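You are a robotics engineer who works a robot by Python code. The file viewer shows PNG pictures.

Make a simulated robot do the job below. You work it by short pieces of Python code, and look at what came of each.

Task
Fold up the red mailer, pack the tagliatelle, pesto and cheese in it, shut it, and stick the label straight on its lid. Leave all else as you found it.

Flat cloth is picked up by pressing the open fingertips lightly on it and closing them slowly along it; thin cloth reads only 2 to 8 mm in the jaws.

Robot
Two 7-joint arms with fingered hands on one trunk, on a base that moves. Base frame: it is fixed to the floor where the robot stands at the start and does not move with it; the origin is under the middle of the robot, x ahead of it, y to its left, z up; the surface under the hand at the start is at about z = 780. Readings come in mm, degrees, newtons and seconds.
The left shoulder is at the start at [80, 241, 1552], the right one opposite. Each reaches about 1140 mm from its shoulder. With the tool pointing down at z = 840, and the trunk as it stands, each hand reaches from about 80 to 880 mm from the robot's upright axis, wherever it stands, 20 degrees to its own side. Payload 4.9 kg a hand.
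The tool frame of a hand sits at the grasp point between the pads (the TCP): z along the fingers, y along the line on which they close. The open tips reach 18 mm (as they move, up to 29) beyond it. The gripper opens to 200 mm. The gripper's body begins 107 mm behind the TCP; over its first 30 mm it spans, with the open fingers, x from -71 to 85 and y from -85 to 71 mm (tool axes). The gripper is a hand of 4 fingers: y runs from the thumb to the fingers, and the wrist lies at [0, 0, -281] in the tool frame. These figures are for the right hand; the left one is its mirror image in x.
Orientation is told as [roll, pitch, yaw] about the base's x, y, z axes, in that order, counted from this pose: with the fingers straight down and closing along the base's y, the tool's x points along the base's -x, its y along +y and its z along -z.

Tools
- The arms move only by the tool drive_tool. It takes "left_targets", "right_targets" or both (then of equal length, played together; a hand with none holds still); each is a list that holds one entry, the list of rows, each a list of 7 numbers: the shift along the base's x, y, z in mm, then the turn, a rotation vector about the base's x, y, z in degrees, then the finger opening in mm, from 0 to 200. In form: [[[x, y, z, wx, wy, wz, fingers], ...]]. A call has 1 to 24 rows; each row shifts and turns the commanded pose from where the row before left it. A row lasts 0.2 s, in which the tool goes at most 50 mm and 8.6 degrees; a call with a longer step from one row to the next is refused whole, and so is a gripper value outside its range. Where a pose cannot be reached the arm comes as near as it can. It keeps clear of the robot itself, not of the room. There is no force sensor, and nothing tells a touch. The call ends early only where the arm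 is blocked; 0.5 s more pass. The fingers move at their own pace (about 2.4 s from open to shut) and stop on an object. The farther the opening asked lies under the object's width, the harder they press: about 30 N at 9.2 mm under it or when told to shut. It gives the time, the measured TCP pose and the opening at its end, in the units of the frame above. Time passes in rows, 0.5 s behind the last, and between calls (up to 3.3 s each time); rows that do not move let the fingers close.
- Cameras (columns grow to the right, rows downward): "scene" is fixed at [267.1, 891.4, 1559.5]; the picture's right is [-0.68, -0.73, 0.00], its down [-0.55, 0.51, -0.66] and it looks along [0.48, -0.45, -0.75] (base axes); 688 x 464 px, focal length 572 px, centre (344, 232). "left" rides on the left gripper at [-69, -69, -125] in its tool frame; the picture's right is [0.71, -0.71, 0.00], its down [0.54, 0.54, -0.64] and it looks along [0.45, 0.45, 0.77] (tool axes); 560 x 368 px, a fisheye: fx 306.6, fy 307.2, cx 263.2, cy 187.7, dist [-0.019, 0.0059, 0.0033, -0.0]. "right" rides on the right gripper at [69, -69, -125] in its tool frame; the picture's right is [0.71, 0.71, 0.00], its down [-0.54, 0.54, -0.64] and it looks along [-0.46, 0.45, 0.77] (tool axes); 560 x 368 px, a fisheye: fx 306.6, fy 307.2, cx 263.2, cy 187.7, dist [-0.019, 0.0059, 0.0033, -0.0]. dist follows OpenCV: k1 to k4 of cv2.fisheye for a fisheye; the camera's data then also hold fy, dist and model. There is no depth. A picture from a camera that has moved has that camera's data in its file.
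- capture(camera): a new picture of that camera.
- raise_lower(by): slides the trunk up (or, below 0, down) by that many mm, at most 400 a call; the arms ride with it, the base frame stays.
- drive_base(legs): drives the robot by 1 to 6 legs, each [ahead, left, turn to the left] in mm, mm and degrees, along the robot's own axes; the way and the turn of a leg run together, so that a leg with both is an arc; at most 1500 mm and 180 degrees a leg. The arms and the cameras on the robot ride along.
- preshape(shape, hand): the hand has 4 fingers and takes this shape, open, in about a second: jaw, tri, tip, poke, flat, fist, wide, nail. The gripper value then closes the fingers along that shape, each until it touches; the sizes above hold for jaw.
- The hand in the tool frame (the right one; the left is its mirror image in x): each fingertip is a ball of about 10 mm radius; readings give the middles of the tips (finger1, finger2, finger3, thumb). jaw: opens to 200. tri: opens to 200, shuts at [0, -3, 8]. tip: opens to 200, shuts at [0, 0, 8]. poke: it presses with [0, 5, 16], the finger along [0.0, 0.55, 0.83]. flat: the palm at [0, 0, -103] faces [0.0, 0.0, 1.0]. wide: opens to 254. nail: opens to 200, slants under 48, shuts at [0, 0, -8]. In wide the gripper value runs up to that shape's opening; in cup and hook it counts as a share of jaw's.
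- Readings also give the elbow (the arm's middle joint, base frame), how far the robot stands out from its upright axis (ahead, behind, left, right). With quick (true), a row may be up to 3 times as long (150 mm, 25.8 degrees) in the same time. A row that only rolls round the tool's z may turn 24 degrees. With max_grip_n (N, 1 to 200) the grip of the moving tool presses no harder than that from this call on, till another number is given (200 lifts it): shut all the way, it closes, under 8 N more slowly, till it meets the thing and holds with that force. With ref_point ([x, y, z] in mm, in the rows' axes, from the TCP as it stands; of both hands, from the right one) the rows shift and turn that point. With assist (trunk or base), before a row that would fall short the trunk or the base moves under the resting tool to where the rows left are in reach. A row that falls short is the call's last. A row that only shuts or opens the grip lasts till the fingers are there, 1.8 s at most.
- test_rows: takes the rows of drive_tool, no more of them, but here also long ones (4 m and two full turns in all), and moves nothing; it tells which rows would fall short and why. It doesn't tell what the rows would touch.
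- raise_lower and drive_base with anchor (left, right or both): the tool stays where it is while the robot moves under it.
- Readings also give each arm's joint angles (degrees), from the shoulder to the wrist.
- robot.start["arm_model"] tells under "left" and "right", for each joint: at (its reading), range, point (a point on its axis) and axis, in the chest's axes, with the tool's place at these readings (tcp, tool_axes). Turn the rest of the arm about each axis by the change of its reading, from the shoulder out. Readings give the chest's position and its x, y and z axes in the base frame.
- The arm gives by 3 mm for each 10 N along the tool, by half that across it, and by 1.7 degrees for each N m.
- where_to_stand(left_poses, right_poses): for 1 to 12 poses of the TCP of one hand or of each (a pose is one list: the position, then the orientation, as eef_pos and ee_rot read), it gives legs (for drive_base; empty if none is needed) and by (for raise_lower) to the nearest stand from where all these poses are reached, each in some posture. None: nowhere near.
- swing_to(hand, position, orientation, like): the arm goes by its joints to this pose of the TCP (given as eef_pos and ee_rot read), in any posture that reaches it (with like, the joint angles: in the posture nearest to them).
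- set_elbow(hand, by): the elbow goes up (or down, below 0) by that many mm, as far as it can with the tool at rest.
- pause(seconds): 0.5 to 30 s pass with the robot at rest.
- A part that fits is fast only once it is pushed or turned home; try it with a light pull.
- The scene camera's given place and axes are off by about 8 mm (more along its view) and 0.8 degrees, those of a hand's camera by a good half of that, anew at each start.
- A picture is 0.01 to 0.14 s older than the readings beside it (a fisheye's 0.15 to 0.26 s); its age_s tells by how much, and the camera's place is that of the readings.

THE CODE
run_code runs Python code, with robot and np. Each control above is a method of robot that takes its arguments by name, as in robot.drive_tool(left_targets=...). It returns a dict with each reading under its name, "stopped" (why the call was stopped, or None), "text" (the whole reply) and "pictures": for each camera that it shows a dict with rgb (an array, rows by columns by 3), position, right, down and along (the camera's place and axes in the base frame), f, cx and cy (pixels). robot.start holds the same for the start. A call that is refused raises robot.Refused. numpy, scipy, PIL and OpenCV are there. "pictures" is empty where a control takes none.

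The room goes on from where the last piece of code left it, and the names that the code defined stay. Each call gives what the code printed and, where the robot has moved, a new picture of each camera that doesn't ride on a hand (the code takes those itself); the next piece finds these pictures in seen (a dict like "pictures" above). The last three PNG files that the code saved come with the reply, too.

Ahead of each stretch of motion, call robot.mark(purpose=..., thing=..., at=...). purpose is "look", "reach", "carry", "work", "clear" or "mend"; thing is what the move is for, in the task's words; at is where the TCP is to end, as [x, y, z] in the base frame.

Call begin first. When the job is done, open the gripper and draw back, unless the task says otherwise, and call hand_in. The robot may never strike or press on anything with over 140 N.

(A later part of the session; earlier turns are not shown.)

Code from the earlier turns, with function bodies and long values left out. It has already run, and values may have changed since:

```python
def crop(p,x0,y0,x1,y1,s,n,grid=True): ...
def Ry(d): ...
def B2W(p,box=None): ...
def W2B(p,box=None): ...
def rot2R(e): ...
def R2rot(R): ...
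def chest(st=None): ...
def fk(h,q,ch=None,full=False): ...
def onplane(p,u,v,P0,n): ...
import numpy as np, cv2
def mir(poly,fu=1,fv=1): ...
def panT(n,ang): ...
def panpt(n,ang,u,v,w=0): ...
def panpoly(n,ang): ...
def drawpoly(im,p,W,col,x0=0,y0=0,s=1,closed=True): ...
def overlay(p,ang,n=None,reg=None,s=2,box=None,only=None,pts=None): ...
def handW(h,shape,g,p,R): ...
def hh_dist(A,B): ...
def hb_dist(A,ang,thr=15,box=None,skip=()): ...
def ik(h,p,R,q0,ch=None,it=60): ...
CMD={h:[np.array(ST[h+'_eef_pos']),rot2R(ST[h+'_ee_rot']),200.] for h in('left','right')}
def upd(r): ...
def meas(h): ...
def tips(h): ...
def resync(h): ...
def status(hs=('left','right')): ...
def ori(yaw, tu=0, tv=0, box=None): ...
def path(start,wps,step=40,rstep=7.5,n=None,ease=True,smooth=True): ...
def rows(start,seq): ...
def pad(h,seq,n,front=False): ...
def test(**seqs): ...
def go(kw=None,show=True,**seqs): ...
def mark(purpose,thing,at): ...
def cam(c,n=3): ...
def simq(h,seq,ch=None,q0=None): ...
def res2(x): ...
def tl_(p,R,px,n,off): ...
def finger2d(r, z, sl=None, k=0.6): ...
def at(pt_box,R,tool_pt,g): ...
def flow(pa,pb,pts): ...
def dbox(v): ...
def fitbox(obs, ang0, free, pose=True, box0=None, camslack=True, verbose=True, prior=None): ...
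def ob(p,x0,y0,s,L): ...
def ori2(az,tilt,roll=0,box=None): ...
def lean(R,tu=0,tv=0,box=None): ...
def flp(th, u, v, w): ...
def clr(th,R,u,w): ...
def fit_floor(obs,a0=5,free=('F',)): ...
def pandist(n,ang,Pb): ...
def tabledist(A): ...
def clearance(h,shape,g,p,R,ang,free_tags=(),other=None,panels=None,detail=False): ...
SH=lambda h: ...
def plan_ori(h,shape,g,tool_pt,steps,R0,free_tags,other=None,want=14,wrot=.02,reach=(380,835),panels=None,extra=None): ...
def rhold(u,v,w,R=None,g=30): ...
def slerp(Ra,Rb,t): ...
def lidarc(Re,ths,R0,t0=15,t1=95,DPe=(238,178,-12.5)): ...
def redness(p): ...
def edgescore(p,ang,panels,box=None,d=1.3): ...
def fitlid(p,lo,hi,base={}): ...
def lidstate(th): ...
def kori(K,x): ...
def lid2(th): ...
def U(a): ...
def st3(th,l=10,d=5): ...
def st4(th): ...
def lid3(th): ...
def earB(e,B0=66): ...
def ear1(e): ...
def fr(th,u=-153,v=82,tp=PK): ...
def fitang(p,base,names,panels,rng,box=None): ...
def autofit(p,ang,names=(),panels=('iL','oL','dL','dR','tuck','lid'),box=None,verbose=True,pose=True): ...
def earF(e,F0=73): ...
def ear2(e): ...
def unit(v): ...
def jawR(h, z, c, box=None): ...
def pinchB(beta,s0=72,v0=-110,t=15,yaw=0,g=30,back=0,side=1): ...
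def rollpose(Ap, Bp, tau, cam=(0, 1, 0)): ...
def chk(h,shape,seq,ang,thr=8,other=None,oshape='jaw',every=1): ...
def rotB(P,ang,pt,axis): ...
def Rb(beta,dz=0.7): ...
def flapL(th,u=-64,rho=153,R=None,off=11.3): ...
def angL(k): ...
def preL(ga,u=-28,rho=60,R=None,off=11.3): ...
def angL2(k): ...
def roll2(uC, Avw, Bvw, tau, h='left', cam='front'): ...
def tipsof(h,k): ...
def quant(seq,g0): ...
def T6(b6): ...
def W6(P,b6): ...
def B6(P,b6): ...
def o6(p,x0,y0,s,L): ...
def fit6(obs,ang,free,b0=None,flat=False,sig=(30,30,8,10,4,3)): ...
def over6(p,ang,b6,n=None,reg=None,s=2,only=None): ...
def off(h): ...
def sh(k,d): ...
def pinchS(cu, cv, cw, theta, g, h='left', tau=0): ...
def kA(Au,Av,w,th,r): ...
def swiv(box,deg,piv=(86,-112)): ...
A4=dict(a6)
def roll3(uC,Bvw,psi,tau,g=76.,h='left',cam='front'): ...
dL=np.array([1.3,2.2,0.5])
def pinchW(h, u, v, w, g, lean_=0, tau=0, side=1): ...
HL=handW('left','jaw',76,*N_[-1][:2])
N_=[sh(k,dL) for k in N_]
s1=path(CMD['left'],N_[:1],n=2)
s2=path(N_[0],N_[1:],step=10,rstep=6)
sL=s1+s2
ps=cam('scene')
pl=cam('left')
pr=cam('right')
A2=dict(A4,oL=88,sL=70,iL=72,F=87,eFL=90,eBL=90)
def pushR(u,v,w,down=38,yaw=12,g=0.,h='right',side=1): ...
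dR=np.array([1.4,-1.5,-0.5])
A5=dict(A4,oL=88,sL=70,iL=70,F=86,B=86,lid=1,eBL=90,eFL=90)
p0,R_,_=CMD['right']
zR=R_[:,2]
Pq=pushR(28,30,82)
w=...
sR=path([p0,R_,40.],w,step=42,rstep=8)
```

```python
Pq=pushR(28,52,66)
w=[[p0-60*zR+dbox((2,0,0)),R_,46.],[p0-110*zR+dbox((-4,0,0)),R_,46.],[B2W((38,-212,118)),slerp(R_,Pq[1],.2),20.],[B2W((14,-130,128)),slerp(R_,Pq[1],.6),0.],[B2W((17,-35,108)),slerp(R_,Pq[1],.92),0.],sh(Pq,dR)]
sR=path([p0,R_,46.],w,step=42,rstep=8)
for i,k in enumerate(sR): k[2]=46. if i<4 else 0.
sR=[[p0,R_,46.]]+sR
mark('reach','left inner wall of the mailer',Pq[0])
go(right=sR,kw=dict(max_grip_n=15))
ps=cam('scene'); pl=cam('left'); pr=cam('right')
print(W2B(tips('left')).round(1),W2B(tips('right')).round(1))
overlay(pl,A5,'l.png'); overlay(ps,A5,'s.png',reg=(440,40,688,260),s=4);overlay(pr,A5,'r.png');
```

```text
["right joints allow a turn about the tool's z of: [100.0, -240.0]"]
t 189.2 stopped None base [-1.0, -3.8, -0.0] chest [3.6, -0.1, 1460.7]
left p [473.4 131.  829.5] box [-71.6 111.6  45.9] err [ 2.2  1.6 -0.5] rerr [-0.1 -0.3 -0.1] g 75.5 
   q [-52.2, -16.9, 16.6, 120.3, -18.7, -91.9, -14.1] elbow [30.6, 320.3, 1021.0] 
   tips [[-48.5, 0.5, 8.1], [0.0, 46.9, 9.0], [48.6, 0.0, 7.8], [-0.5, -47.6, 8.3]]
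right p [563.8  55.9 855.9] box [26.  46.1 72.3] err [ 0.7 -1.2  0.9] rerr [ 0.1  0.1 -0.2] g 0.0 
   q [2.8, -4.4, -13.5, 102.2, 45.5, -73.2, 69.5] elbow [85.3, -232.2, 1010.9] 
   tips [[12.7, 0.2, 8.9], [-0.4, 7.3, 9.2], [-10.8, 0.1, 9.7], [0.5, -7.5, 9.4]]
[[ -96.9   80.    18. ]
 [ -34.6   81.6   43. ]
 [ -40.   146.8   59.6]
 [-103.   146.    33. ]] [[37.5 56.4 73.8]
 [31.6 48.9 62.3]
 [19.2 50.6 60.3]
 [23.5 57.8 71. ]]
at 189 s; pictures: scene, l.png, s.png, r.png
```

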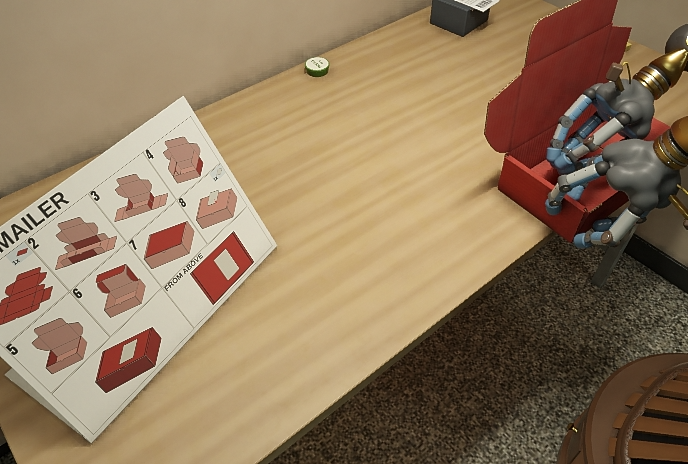

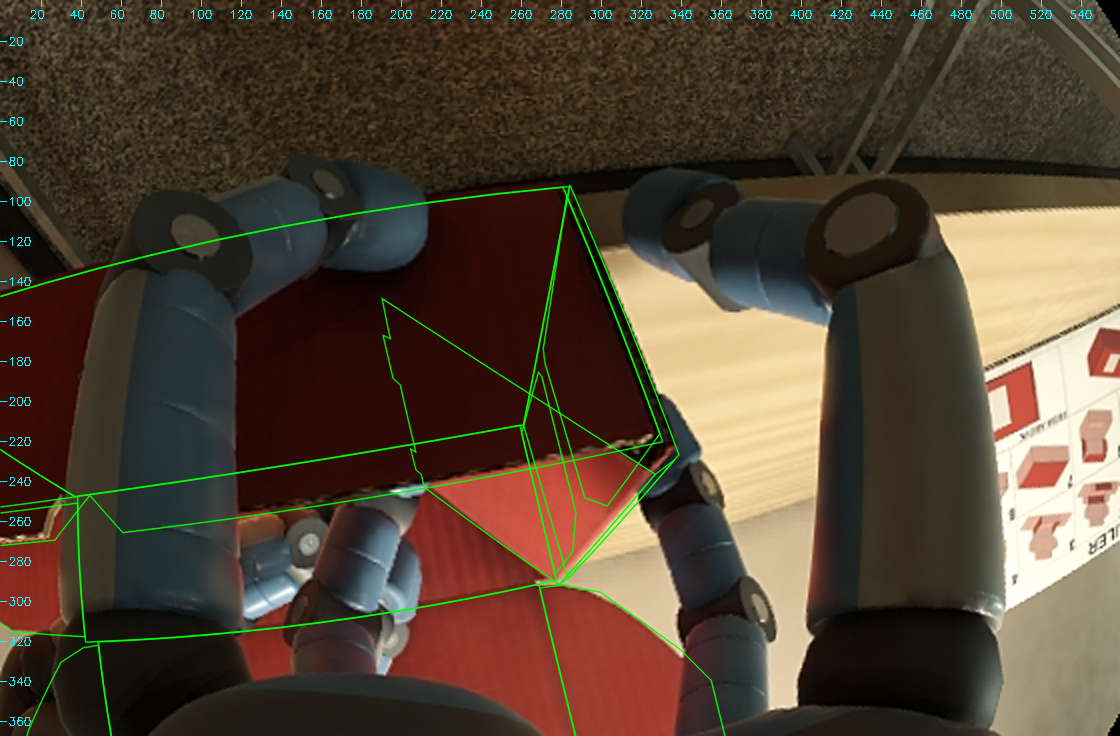

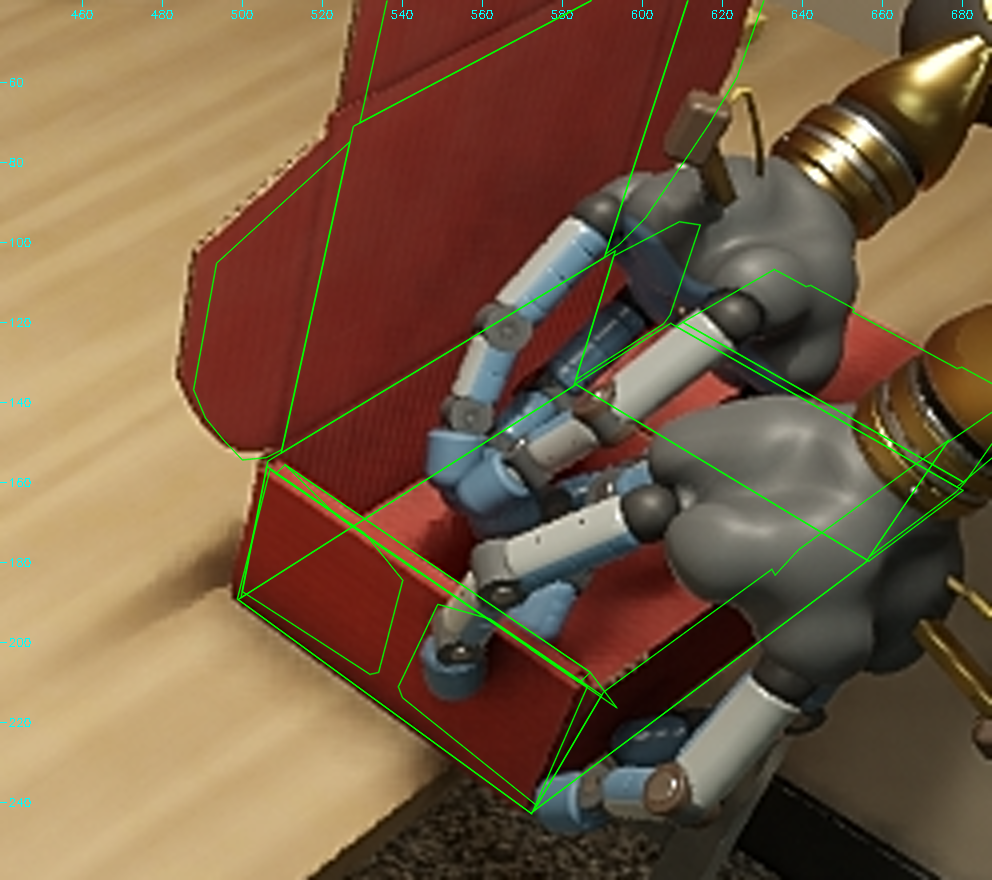

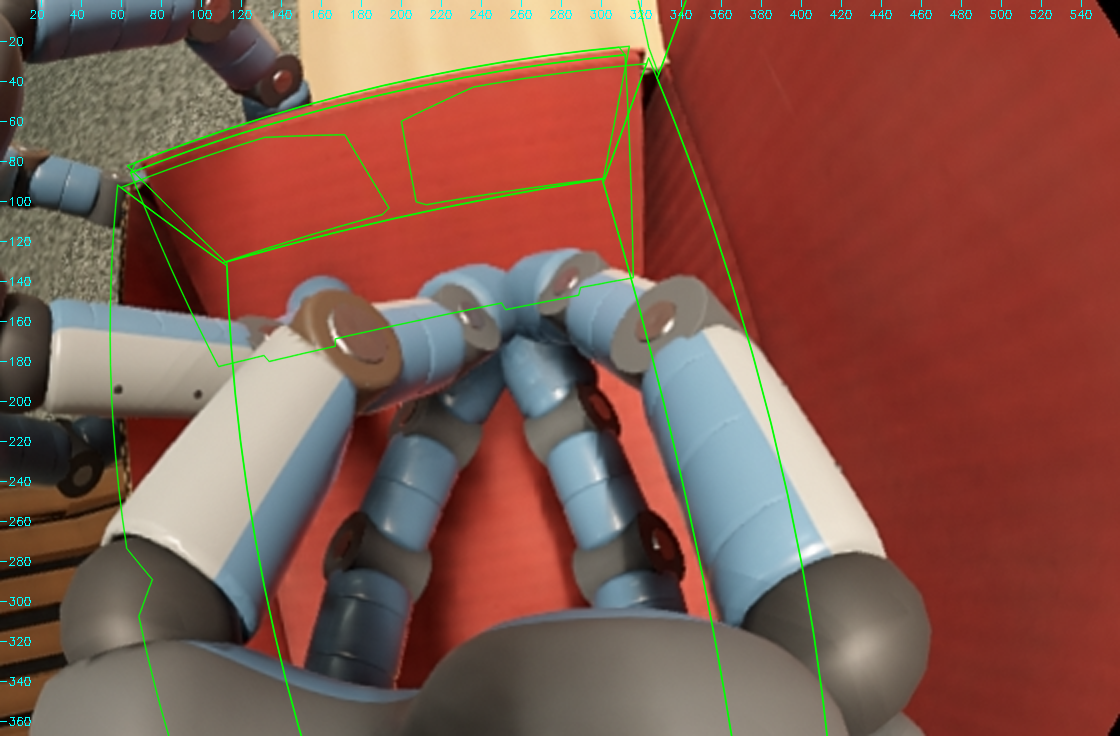

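```python
dR=np.array([0.7,-1.2,0.9]); dL=np.array([2.,1.6,0.])
Rw=[sh(pushR(*c),dR) for c in ((29,78,48),(29,88,31),(29,93,12.5))]
sR=path(CMD['right'],Rw,n=9)
Lw=[roll3(-99,(145,59),5,24),roll3(-100,(144,57),25,26),roll3(-101,(146,52),48,20),roll3(-98,(149,47),58,2),roll3(-24,(149,42),60,0),roll3(-22,(143,37),62,0)]
Lw=[sh(k,dL) for k in Lw]
sL=[list(CMD['left'])]*3+path(CMD['left'],Lw,step=25,rstep=7.5)
print(len(sL))
for i,k in enumerate(sL):
    kr=sR[min(i,len(sR)-1)]; a=dict(A5,sL=70+min(i,8)*1.4,iL=70+min(i,8)*1.4)
    Hh=handW('left','jaw',76,k[0],k[1]); print(i,tipsof('left',k).round().tolist(),hh_dist(Hh,handW('right','jaw',0,kr[0],kr[1])),hb_dist(Hh,a,3),tabledist(Hh).min().round())
print(simq('left',sL)[::3].round(),simq('left',sL)[-1].round()); test(left=sL,right=sR);
```

```text
19
0 [[-99.0, 79.0, 19.0], [-36.0, 79.0, 44.0], [-42.0, 145.0, 60.0], [-105.0, 145.0, 34.0]] (12.0, 10, 31) {'F': (-0.7, 7), 'eFL': (2.3, 27), 'oL': (-1.8, 27), 'iL': (-2.9, 17)} 37.0
1 [[-99.0, 79.0, 19.0], [-36.0, 79.0, 44.0], [-42.0, 145.0, 60.0], [-105.0, 145.0, 34.0]] (11.4, 10, 30) {'F': (-0.7, 7), 'eFL': (2.3, 27), 'oL': (-1.8, 27), 'iL': (0.3, 17)} 37.0
2 [[-99.0, 79.0, 19.0], [-36.0, 79.0, 44.0], [-42.0, 145.0, 60.0], [-105.0, 145.0, 34.0]] (10.9, 10, 30) {'F': (-0.7, 7), 'eFL': (2.3, 27), 'oL': (-1.8, 27)} 37.0
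3 [[-99.0, 78.0, 22.0], [-37.0, 78.0, 48.0], [-41.0, 145.0, 60.0], [-104.0, 145.0, 34.0]] (7.0, 10, 30) {'F': (-0.5, 7), 'eFL': (2.2, 27), 'oL': (-1.9, 27)} 41.0
4 [[-100.0, 77.0, 29.0], [-38.0, 76.0, 56.0], [-39.0, 144.0, 59.0], [-102.0, 144.0, 33.0]] (3.9, 10, 30) {'F': (-0.3, 7), 'eFL': (1.8, 27), 'oL': (-2.3, 27)} 48.0
5 [[-101.0, 76.0, 36.0], [-39.0, 76.0, 64.0], [-37.0, 143.0, 59.0], [-99.0, 143.0, 32.0]] (3.9, 11, 30) {'F': (-0.2, 7), 'eFL': (1.0, 27), 'oL': (-3.1, 27)} 51.0
6 [[-101.0, 76.0, 42.0], [-39.0, 76.0, 71.0], [-34.0, 143.0, 58.0], [-96.0, 143.0, 30.0]] (2.7, 11, 30) {'F': (-0.1, 7), 'eFL': (0.1, 27), 'oL': (-3.9, 27)} 50.0
7 [[-102.0, 78.0, 48.0], [-40.0, 78.0, 77.0], [-31.0, 142.0, 58.0], [-92.0, 142.0, 29.0]] (6.5, 12, 30) {'F': (-0.3, 7), 'eFL': (-0.1, 27), 'oL': (-4.1, 27)} 46.0
8 [[-102.0, 81.0, 54.0], [-41.0, 81.0, 84.0], [-28.0, 142.0, 57.0], [-89.0, 142.0, 27.0]] (9.2, 17, 30) {'F': (-0.5, 7), 'eFL': (-0.1, 27), 'oL': (-4.1, 27)} 42.0
9 [[-102.0, 85.0, 61.0], [-40.0, 86.0, 89.0], [-25.0, 143.0, 55.0], [-87.0, 142.0, 27.0]] (11.6, 17, 30) {'F': (-0.7, 7), 'eFL': (-0.1, 37), 'oL': (-3.7, 27)} 41.0
10 [[-102.0, 91.0, 68.0], [-39.0, 92.0, 94.0], [-23.0, 144.0, 54.0], [-85.0, 143.0, 27.0]] (15.6, 17, 30) {'F': (-1.2, 7), 'eFL': (1.0, 37), 'oL': (-2.6, 27)} 40.0
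11 [[-102.0, 98.0, 75.0], [-39.0, 98.0, 99.0], [-21.0, 144.0, 52.0], [-85.0, 144.0, 28.0]] (21.2, 17, 30) {'F': (-1.3, 7), 'eFL': (1.8, 37), 'oL': (-1.9, 27)} 40.0
12 [[-103.0, 103.0, 83.0], [-37.0, 103.0, 102.0], [-23.0, 146.0, 51.0], [-88.0, 145.0, 32.0]] (25.3, 17, 30) {'F': (-1.4, 7), 'eFL': (2.8, 37), 'oL': (-0.7, 27)} 43.0
13 [[-102.0, 108.0, 94.0], [-35.0, 108.0, 104.0], [-26.0, 147.0, 50.0], [-93.0, 147.0, 39.0]] (28.6, 17, 30) {'oL': (1.3, 27)} 42.0
14 [[-100.0, 111.0, 102.0], [-32.0, 111.0, 105.0], [-30.0, 147.0, 47.0], [-97.0, 147.0, 44.0]] (29.4, 17, 30) {'oL': (1.3, 27)} 40.0
15 [[-85.0, 113.0, 103.0], [-17.0, 113.0, 104.0], [-16.0, 148.0, 46.0], [-84.0, 148.0, 45.0]] (25.6, 17, 30) {'oL': (1.8, 27)} 38.0
16 [[-52.0, 114.0, 102.0], [16.0, 114.0, 103.0], [17.0, 149.0, 45.0], [-51.0, 149.0, 44.0]] (32.7, 17, 30) {} 37.0
17 [[-27.0, 114.0, 101.0], [41.0, 114.0, 101.0], [41.0, 148.0, 42.0], [-27.0, 148.0, 42.0]] (26.8, 7, 30) {'oL': (1.8, 27)} 34.0
18 [[-24.0, 109.0, 97.0], [44.0, 109.0, 97.0], [44.0, 141.0, 37.0], [-24.0, 141.0, 37.0]] (20.2, 7, 30) {'eFL': (-1.2, 37), 'eBL': (-1.2, 27), 'oL': (-4.5, 27)} 27.0
[[ -52.  -16.   17.  120.  -18.  -92.  -14.    0.]
 [ -51.  -18.   18.  121.  -14.  -90.  -16.    0.]
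 [ -46.  -24.   26.  125.   14.  -76.  -29.    0.]
 [ -45.  -24.   39.  118.   47.  -74.  -49.    0.]
 [ -48.  -14.   55.  104.   65.  -92.  -59.    0.]
 [ -45.    3.   66.   94.   55. -115.  -57.    0.]
 [ -13.   11.   35.   81.   53. -114.  -59.    0.]] [ -13.   11.   35.   81.   53. -114.  -59.    0.]
every row is in reach
left fingertips at the last pose, as now bent (base frame): [[523.0, 124.0, 880.0], [589.0, 118.0, 880.0], [593.0, 149.0, 820.0], [526.0, 156.0, 821.0]]
right fingertips at the last pose, as now bent (base frame): [[581.0, 106.0, 801.0], [576.0, 98.0, 789.0], [563.0, 102.0, 787.0], [568.0, 108.0, 798.0]]
at 189 s; pictures: scene
```

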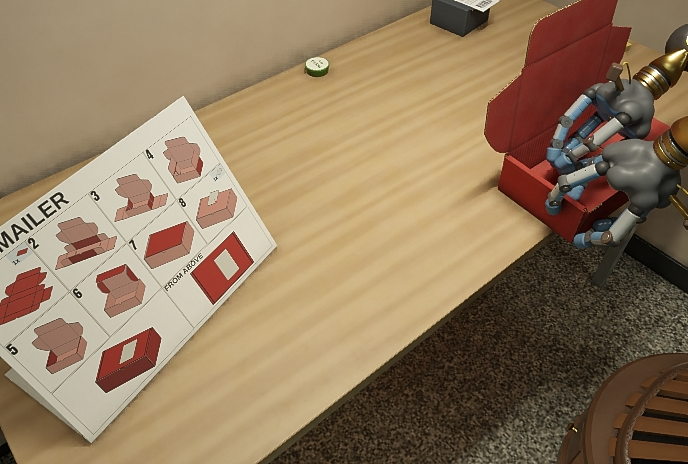

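```python
Rw=[sh(pushR(*c),dR) for c in ((33,78,48),(33,88,31),(33,93,12.5))]
sR=path(CMD['right'],Rw,n=9)
Lw=[roll3(-103,(145,59),5,24),roll3(-104,(144.5,57),25,26),roll3(-104,(146,52),48,20),roll3(-98,(149,47),58,3),roll3(-26,(149,43),59,2),roll3(-24,(145,40),60,1)]
Lw=[sh(k,dL) for k in Lw]
sL=[list(CMD['left'])]*3+path(CMD['left'],Lw,step=25,rstep=7.5)
print(min(hh_dist(handW('left','jaw',76,k[0],k[1]),handW('right','jaw',0,*sR[min(i,len(sR)-1)][:2]))[0] for i,k in enumerate(sL)))
mark('work','left inner wall of the mailer',sR[-1][0])
go(left=sL,right=sR)
ps=cam('scene'); pl=cam('left'); pr=cam('right')
print(W2B(tips('left')).round(1),W2B(tips('right')).round(1))
A6=dict(A5,sL=82,iL=82,B=83)
overlay(pl,A6,'l.png'); overlay(ps,A6,'s.png',reg=(440,40,688,260),s=4);overlay(pr,A6,'r.png');
```

```text
10.2
["left joints allow a turn about the tool's z of: [110.0, -230.0]", "right joints allow a turn about the tool's z of: [100.0, -240.0]"]
t 193.8 stopped None base [-1.0, -3.8, -0.0] chest [3.6, -0.0, 1461.2]
left p [559.4 148.7 856.3] box [ 12.2 138.   72.7] err [ 4.1  4.4 -0.1] rerr [-0.2  0.1  0.2] g 75.8 
   q [-19.5, 10.9, 43.4, 83.4, 49.9, -115.3, -60.1] elbow [195.8, 229.2, 1028.8] 
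   tips [[-48.5, 0.5, 8.1], [-0.6, 48.1, 8.5], [47.5, 0.3, 8.0], [-0.5, -47.6, 8.3]]
right p [574.5  93.7 804.8] box [32.8 84.8 21.2] err [ 1.6 -3.3  4.7] rerr [ 0.5 -0.   0. ] g 0.0 
   q [0.5, -1.7, -16.1, 92.3, 46.6, -64.4, 67.5] elbow [104.8, -229.2, 1013.3] 
   tips [[12.7, 0.2, 8.9], [1.4, 8.2, 9.4], [-10.7, -0.7, 8.5], [-0.2, -7.8, 7.8]]
[[-22.1 113.6  98.2]
 [ 45.4 113.6  98.9]
 [ 46.5 147.8  40.3]
 [-21.3 147.2  39.1]] [[44.3 95.1 22.8]
 [40.4 87.8 11.6]
 [25.4 88.9 10.4]
 [29.2 95.2 20.7]]
at 194 s; pictures: scene, l.png, s.png, r.png
```

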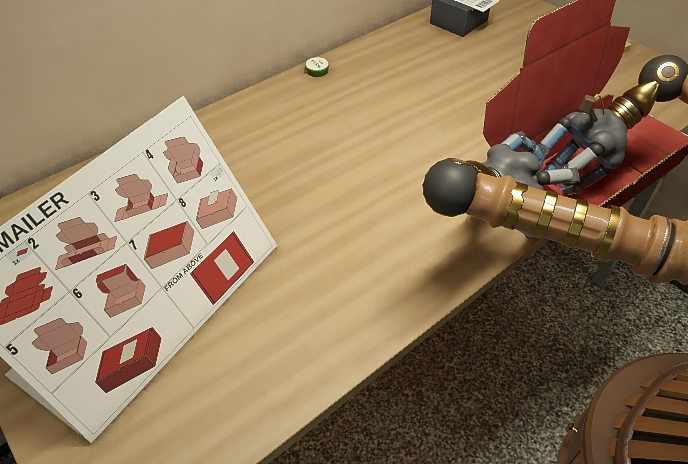

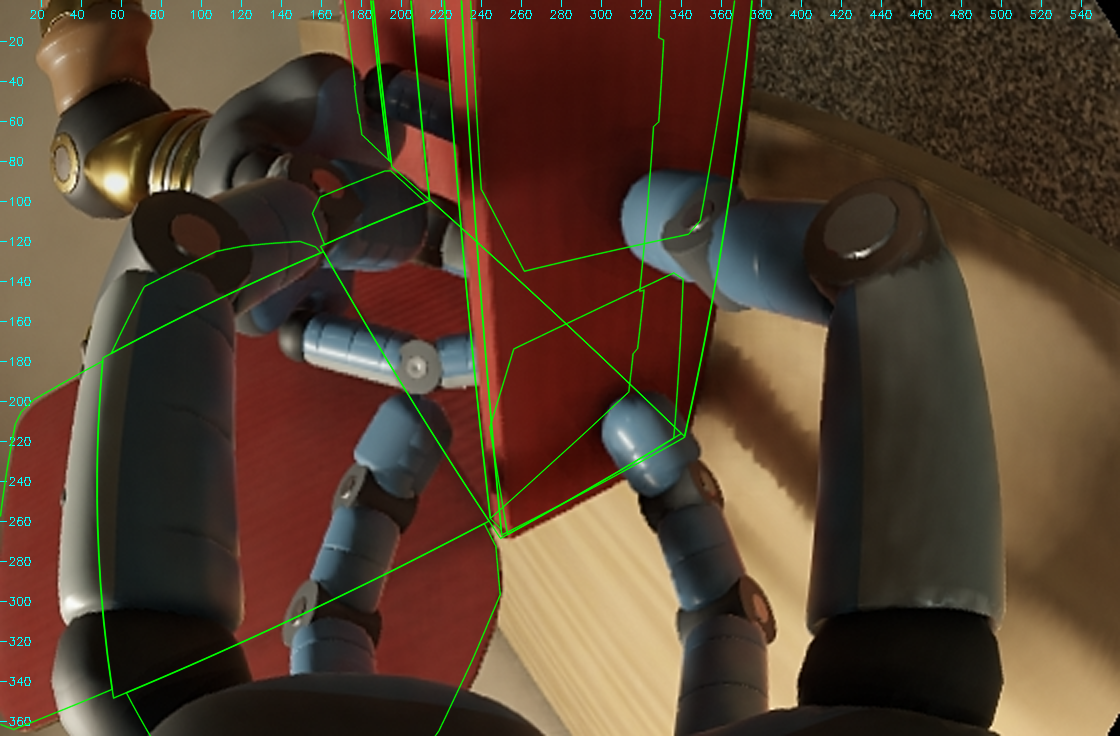

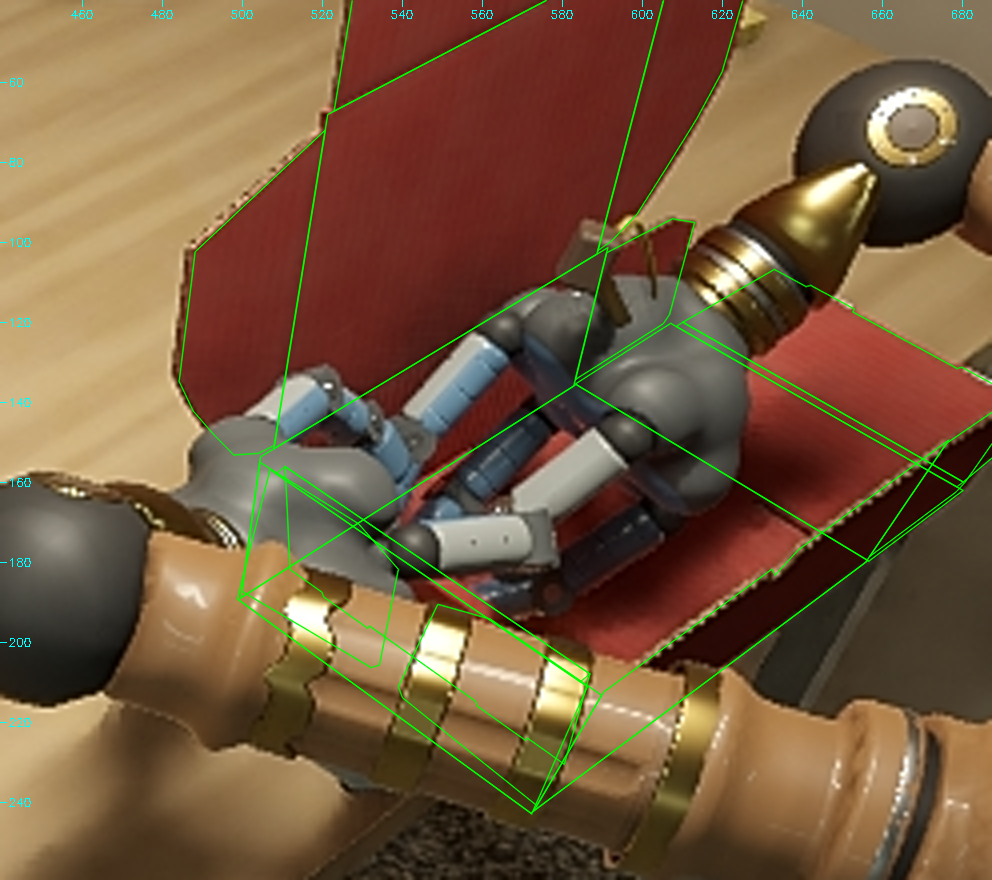

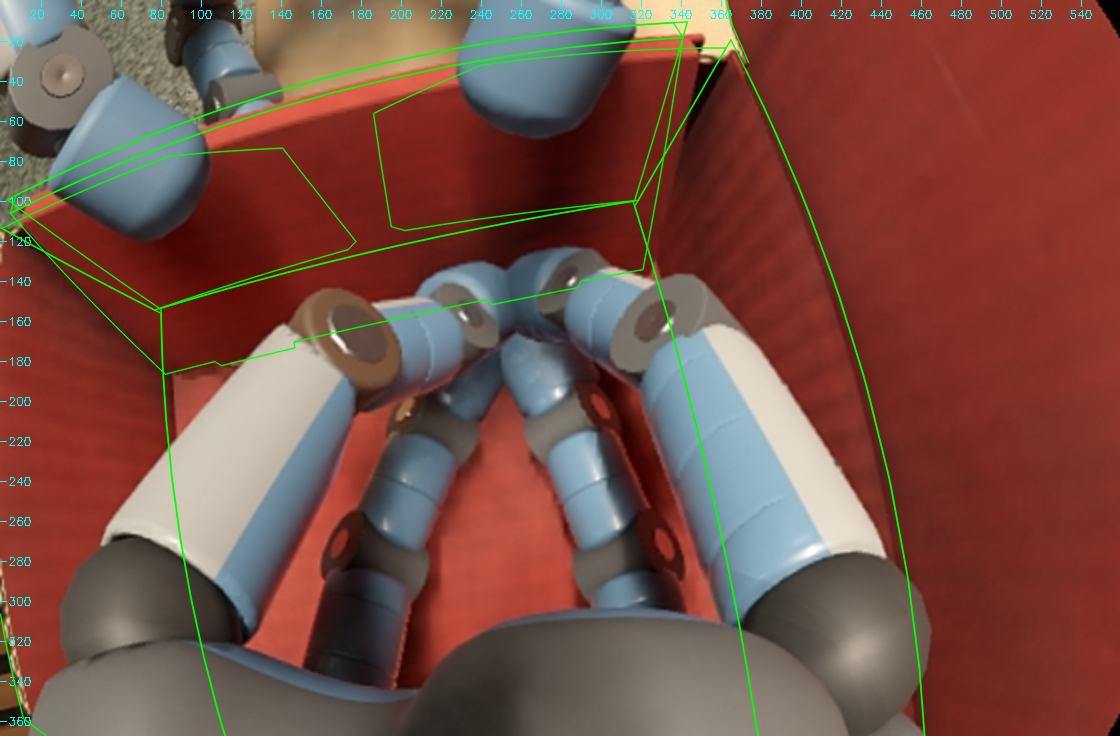

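```python
pR0=list(CMD['right']); pL0=list(CMD['left'])
def mv(k,d): return [k[0]+dbox(d),k[1],k[2]]
sR=[mv(pR0,d) for d in ((0,0,3),(0,2,7),(-1,7,8),(-2,13,9),(-3,18,10),(-3,22,11),(-3,25,11.5))]
sL=[mv(pL0,d) for d in ((0,-2,0),(0,-3.5,0),(0,-4,0),(0,-5,0),(0,-6,0),(0,-7,0),(0,-8,0))]
r=go(left=sL,right=sR)
ps=cam('scene'); pl=cam('left'); pr=cam('right')
print(W2B(tips('left')).round(1),W2B(tips('right')).round(1))
A6=dict(A5,oL=90,sL=90,iL=90,B=84)
overlay(pl,A6,'l.png'); crop(pr,0,0,400,250,3,'r.png'); overlay(ps,A6,'s.png',reg=(440,40,688,260),s=4);
```

```text
["left joints allow a turn about the tool's z of: [110.0, -230.0]", "right joints allow a turn about the tool's z of: [100.0, -240.0]"]
t 195.7 stopped None base [-1.0, -3.8, -0.0] chest [3.6, 0.6, 1462.5]
left p [557.9 145.3 857.2] box [ 11.  134.4  73.6] err [3.4 9.  0.8] rerr [ 1.  -0.1  0.9] g 77.6 
   q [-20.5, 9.8, 43.2, 85.4, 50.2, -114.1, -58.7] elbow [186.9, 229.9, 1025.5] 
   tips [[-48.5, 0.5, 8.1], [-0.6, 48.1, 8.5], [47.8, -1.3, 8.6], [0.0, -48.3, 7.9]]
right p [573.1 113.3 809.2] box [ 29.4 104.2  25.6] err [ 0.6 -8.9 -2.4] rerr [-0.3 -0.  -0.5] g 0.0 
   q [-1.1, -1.4, -17.6, 93.0, 44.3, -62.8, 71.2] elbow [110.4, -226.7, 1012.1] 
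   tips [[11.9, 1.5, 8.9], [0.1, 9.8, 9.6], [-12.3, 1.8, 10.1], [0.3, -4.3, 8.7]]
[[-23.  109.1  98.5]
 [ 44.6 110.   99.3]
 [ 44.3 145.5  40. ]
 [-22.7 144.7  39.7]] [[ 41.2 113.4  25.9]
 [ 37.  105.9  14.3]
 [ 22.6 107.5  11.5]
 [ 28.6 113.4  22.8]]
at 196 s; pictures: scene, l.png, r.png, s.png
```

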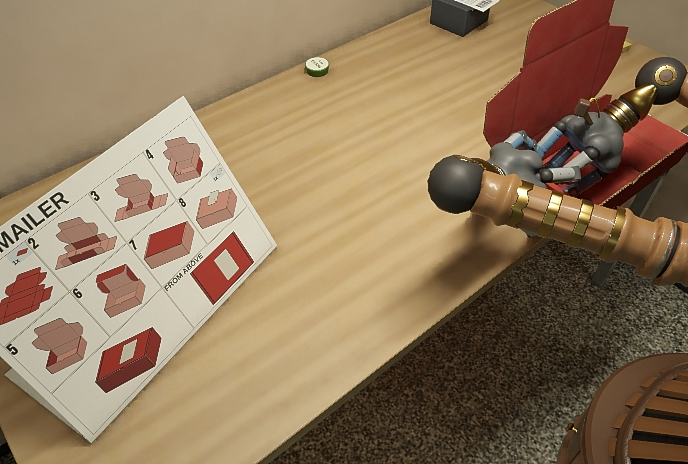

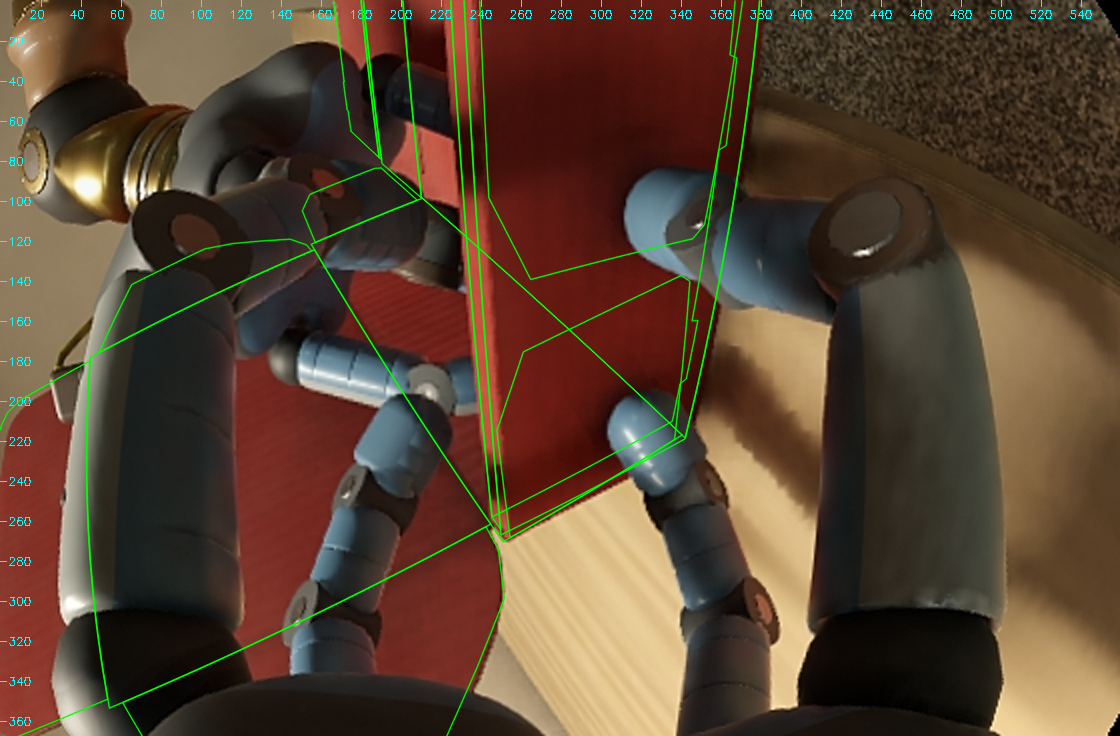

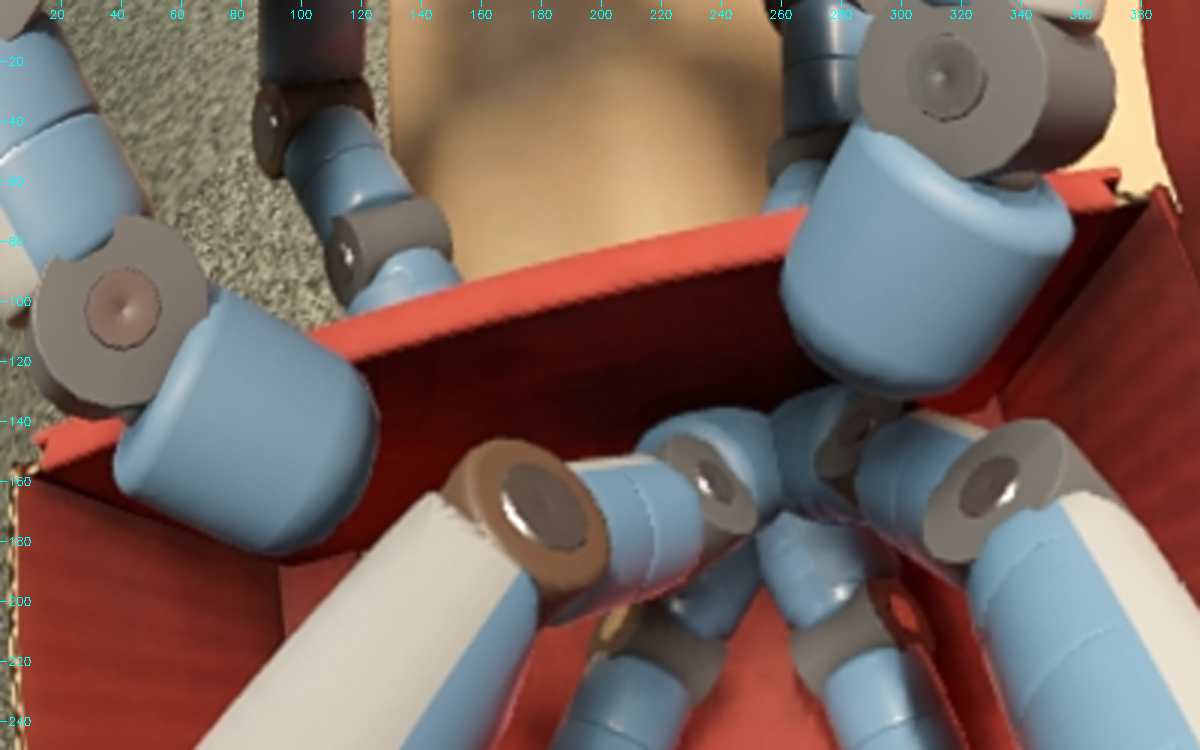

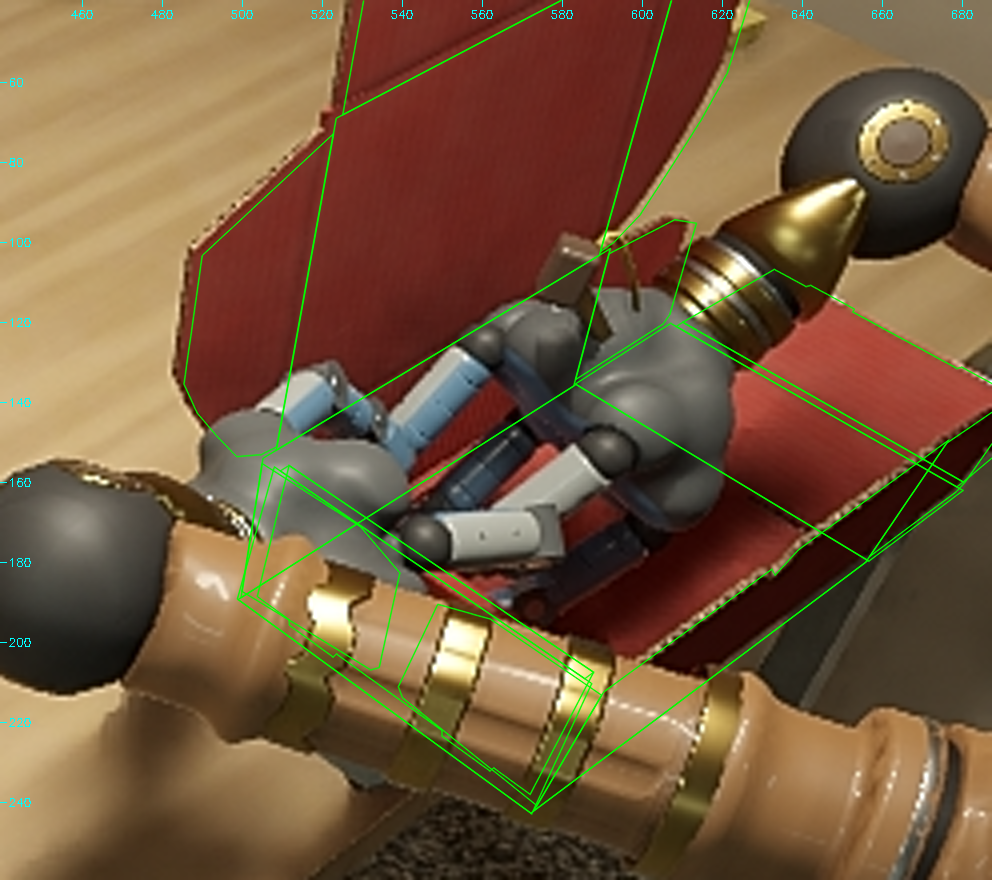

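```python
pR0=list(CMD['right']); pL0=list(CMD['left'])
sR=[mv(pR0,d) for d in ((0,-1,-.5),(0,-2,-1),(0,-3,-1.5),(0,-3.5,-2),(0,-3.5,-2),(0,-3.5,-2))]
sL=[mv(pL0,d) for d in ((0,2,-2),(0,3.5,-7),(0,4,-11),(0,4,-14),(0,4,-16.5),(0,4,-18))]
ml=meas('left'); print(hh_dist(handW('left','jaw',76,ml[0]-[0,0,13],ml[1]),handW('right','jaw',0,*meas('right'))))
r=go(left=sL,right=sR)
ps=cam('scene'); pl=cam('left'); pr=cam('right')
print(W2B(tips('left')).round(1),W2B(tips('right')).round(1))
overlay(pl,A6,'l.png'); crop(pr,0,0,400,250,3,'r.png');
```

```text
(-0.0, 7, 30)
["left joints allow a turn about the tool's z of: [110.0, -230.0]", "right joints allow a turn about the tool's z of: [100.0, -240.0]"]
t 197.4 stopped None base [-1.0, -3.8, -0.0] chest [3.5, 0.4, 1462.5]
left p [559.4 147.3 838.7] box [ 12.3 136.6  55.1] err [4.5 7.  0.3] rerr [ 0.6 -0.2  0.7] g 77.7 
   q [-19.4, 10.3, 42.9, 81.9, 49.1, -113.1, -61.7] elbow [193.0, 232.3, 1027.3] 
   tips [[-48.5, 0.5, 8.1], [-0.6, 48.1, 8.5], [51.1, -0.5, 9.2], [-0.1, -46.9, 8.5]]
right p [573.2 114.2 809.2] box [ 29.4 105.1  25.6] err [ 1.1 -4.5 -0.4] rerr [-0.  -0.1 -0.6] g 0.0 
   q [-1.0, -1.3, -17.6, 92.7, 44.7, -62.5, 70.8] elbow [110.4, -226.7, 1012.1] 
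   tips [[11.9, 1.5, 8.9], [0.1, 8.9, 9.5], [-12.3, 1.8, 10.1], [0.0, -5.9, 7.8]]
[[-21.8 111.5  80.1]
 [ 45.7 112.2  81.1]
 [ 48.6 147.7  19.7]
 [-20.4 145.7  21.7]] [[ 41.2 114.3  25.9]
 [ 36.5 107.2  14.9]
 [ 22.6 108.5  11.5]
 [ 27.2 114.5  24.1]]
at 197 s; pictures: scene, l.png, r.png
```

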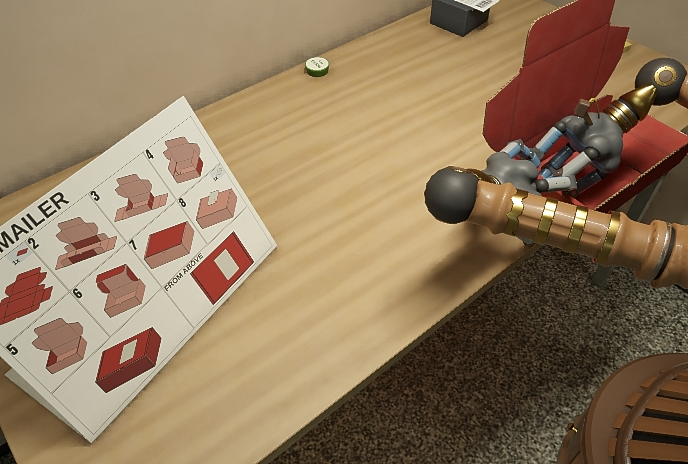

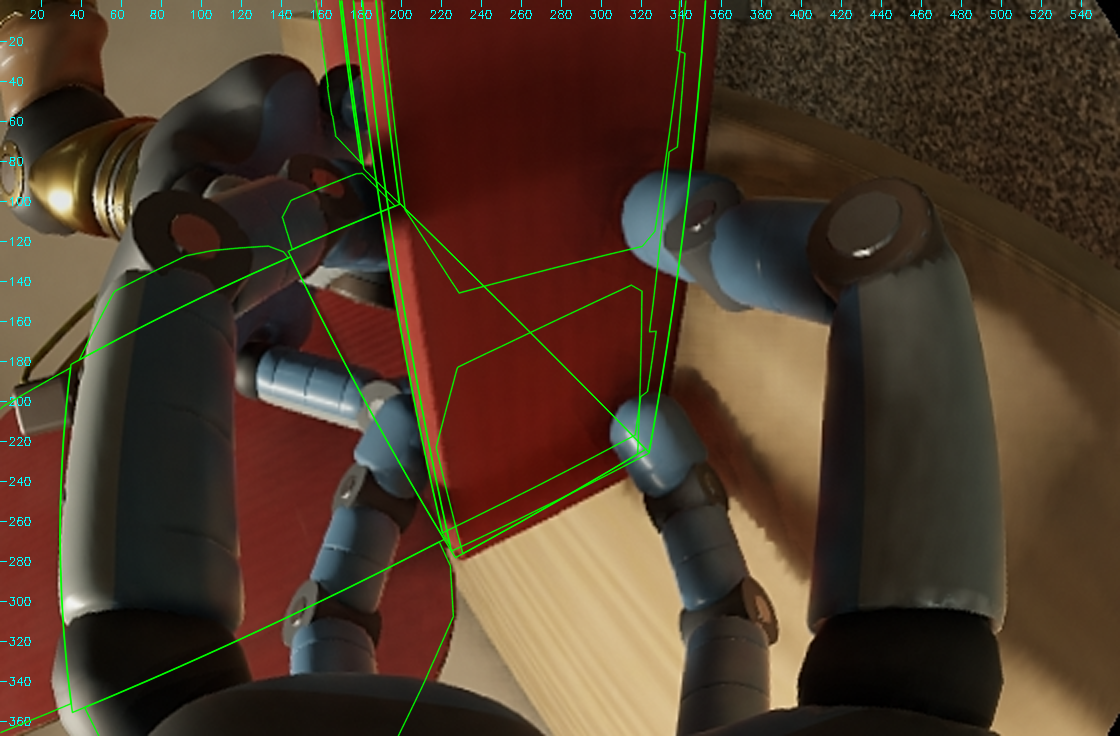

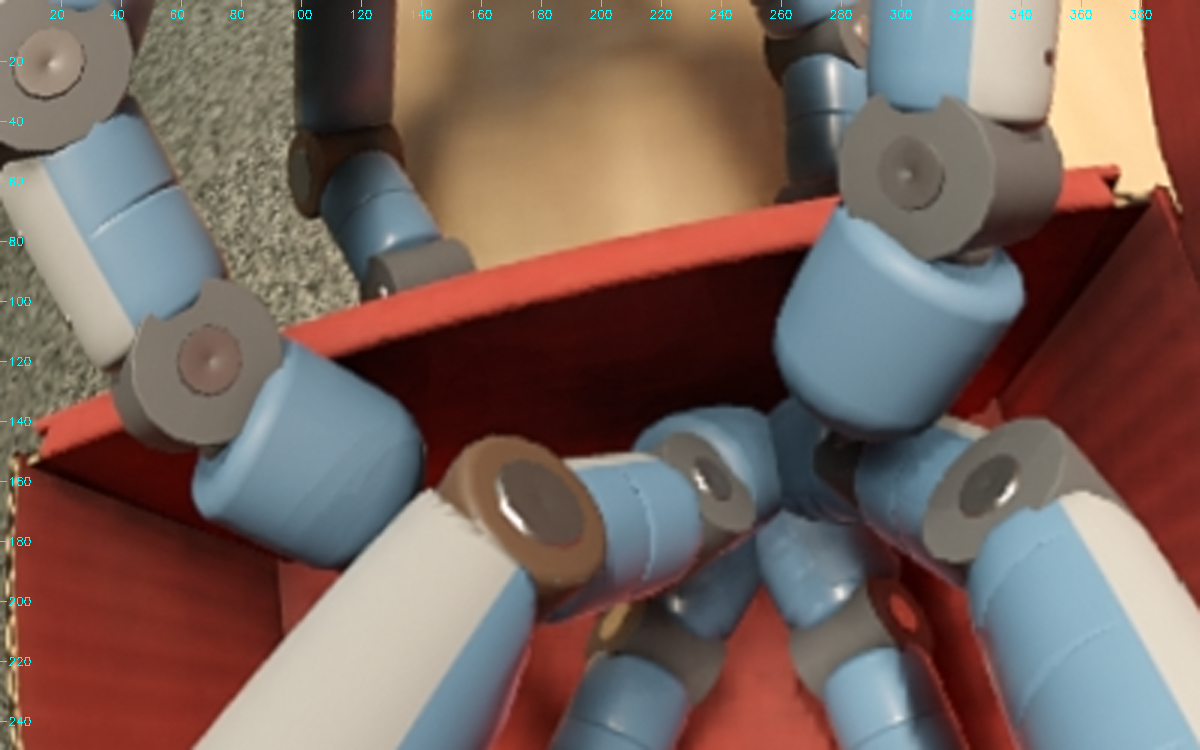

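```python
pR0=list(CMD['right']); pL0=list(CMD['left'])
sR=[mv(pR0,d) for d in ((0,-4,0.5),(0,-11,2),(-2,-19,5),(-4,-25,8))]
sL=[mv(pL0,d) for d in ((0,1.5,0),(0,3,0),(0,3,0),(0,3,0))]
r=go(left=sL,right=sR)
pl=cam('left'); pr=cam('right')
print(W2B(tips('left')).round(1),W2B(tips('right')).round(1))
overlay(pr,A6,'l.png',reg=(0,0,400,250),s=3); crop(pr,0,0,400,250,3,'r.png');
```

```text
["left joints allow a turn about the tool's z of: [110.0, -230.0]", "right joints allow a turn about the tool's z of: [100.0, -240.0]"]
t 199.3 stopped None base [-1.0, -3.8, -0.0] chest [3.6, 0.6, 1462.5]
left p [556.3 144.  838.1] box [  9.6 133.   54.5] err [ 1.1  0.7 -0.3] rerr [-0.1  0.   0.2] g 77.3 
   q [-19.4, 10.5, 42.9, 81.3, 49.4, -113.4, -62.0] elbow [194.5, 229.2, 1027.0] 
   tips [[-48.5, 0.5, 8.1], [-0.6, 48.1, 8.5], [48.1, -0.3, 7.7], [0.2, -48.2, 7.8]]
right p [568.2  93.9 815.9] box [26.5 84.4 32.3] err [ 2.6 -0.4 -1.7] rerr [ 0.2 -0.1 -0.1] g 0.0 
   q [0.3, -3.0, -15.9, 95.3, 45.5, -65.6, 68.9] elbow [95.3, -229.0, 1013.3] 
   tips [[12.0, 0.3, 9.1], [0.1, 8.3, 9.8], [-11.2, 0.2, 10.4], [-0.7, -7.2, 9.0]]
[[-24.7 108.6  79.9]
 [ 42.8 108.5  80.7]
 [ 43.9 143.5  21.6]
 [-23.8 143.2  20.4]] [[37.6 94.5 33.3]
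 [33.2 87.2 21.7]
 [19.6 89.2 19.6]
 [23.1 95.2 30.4]]
at 199 s; pictures: scene, l.png, r.png
```

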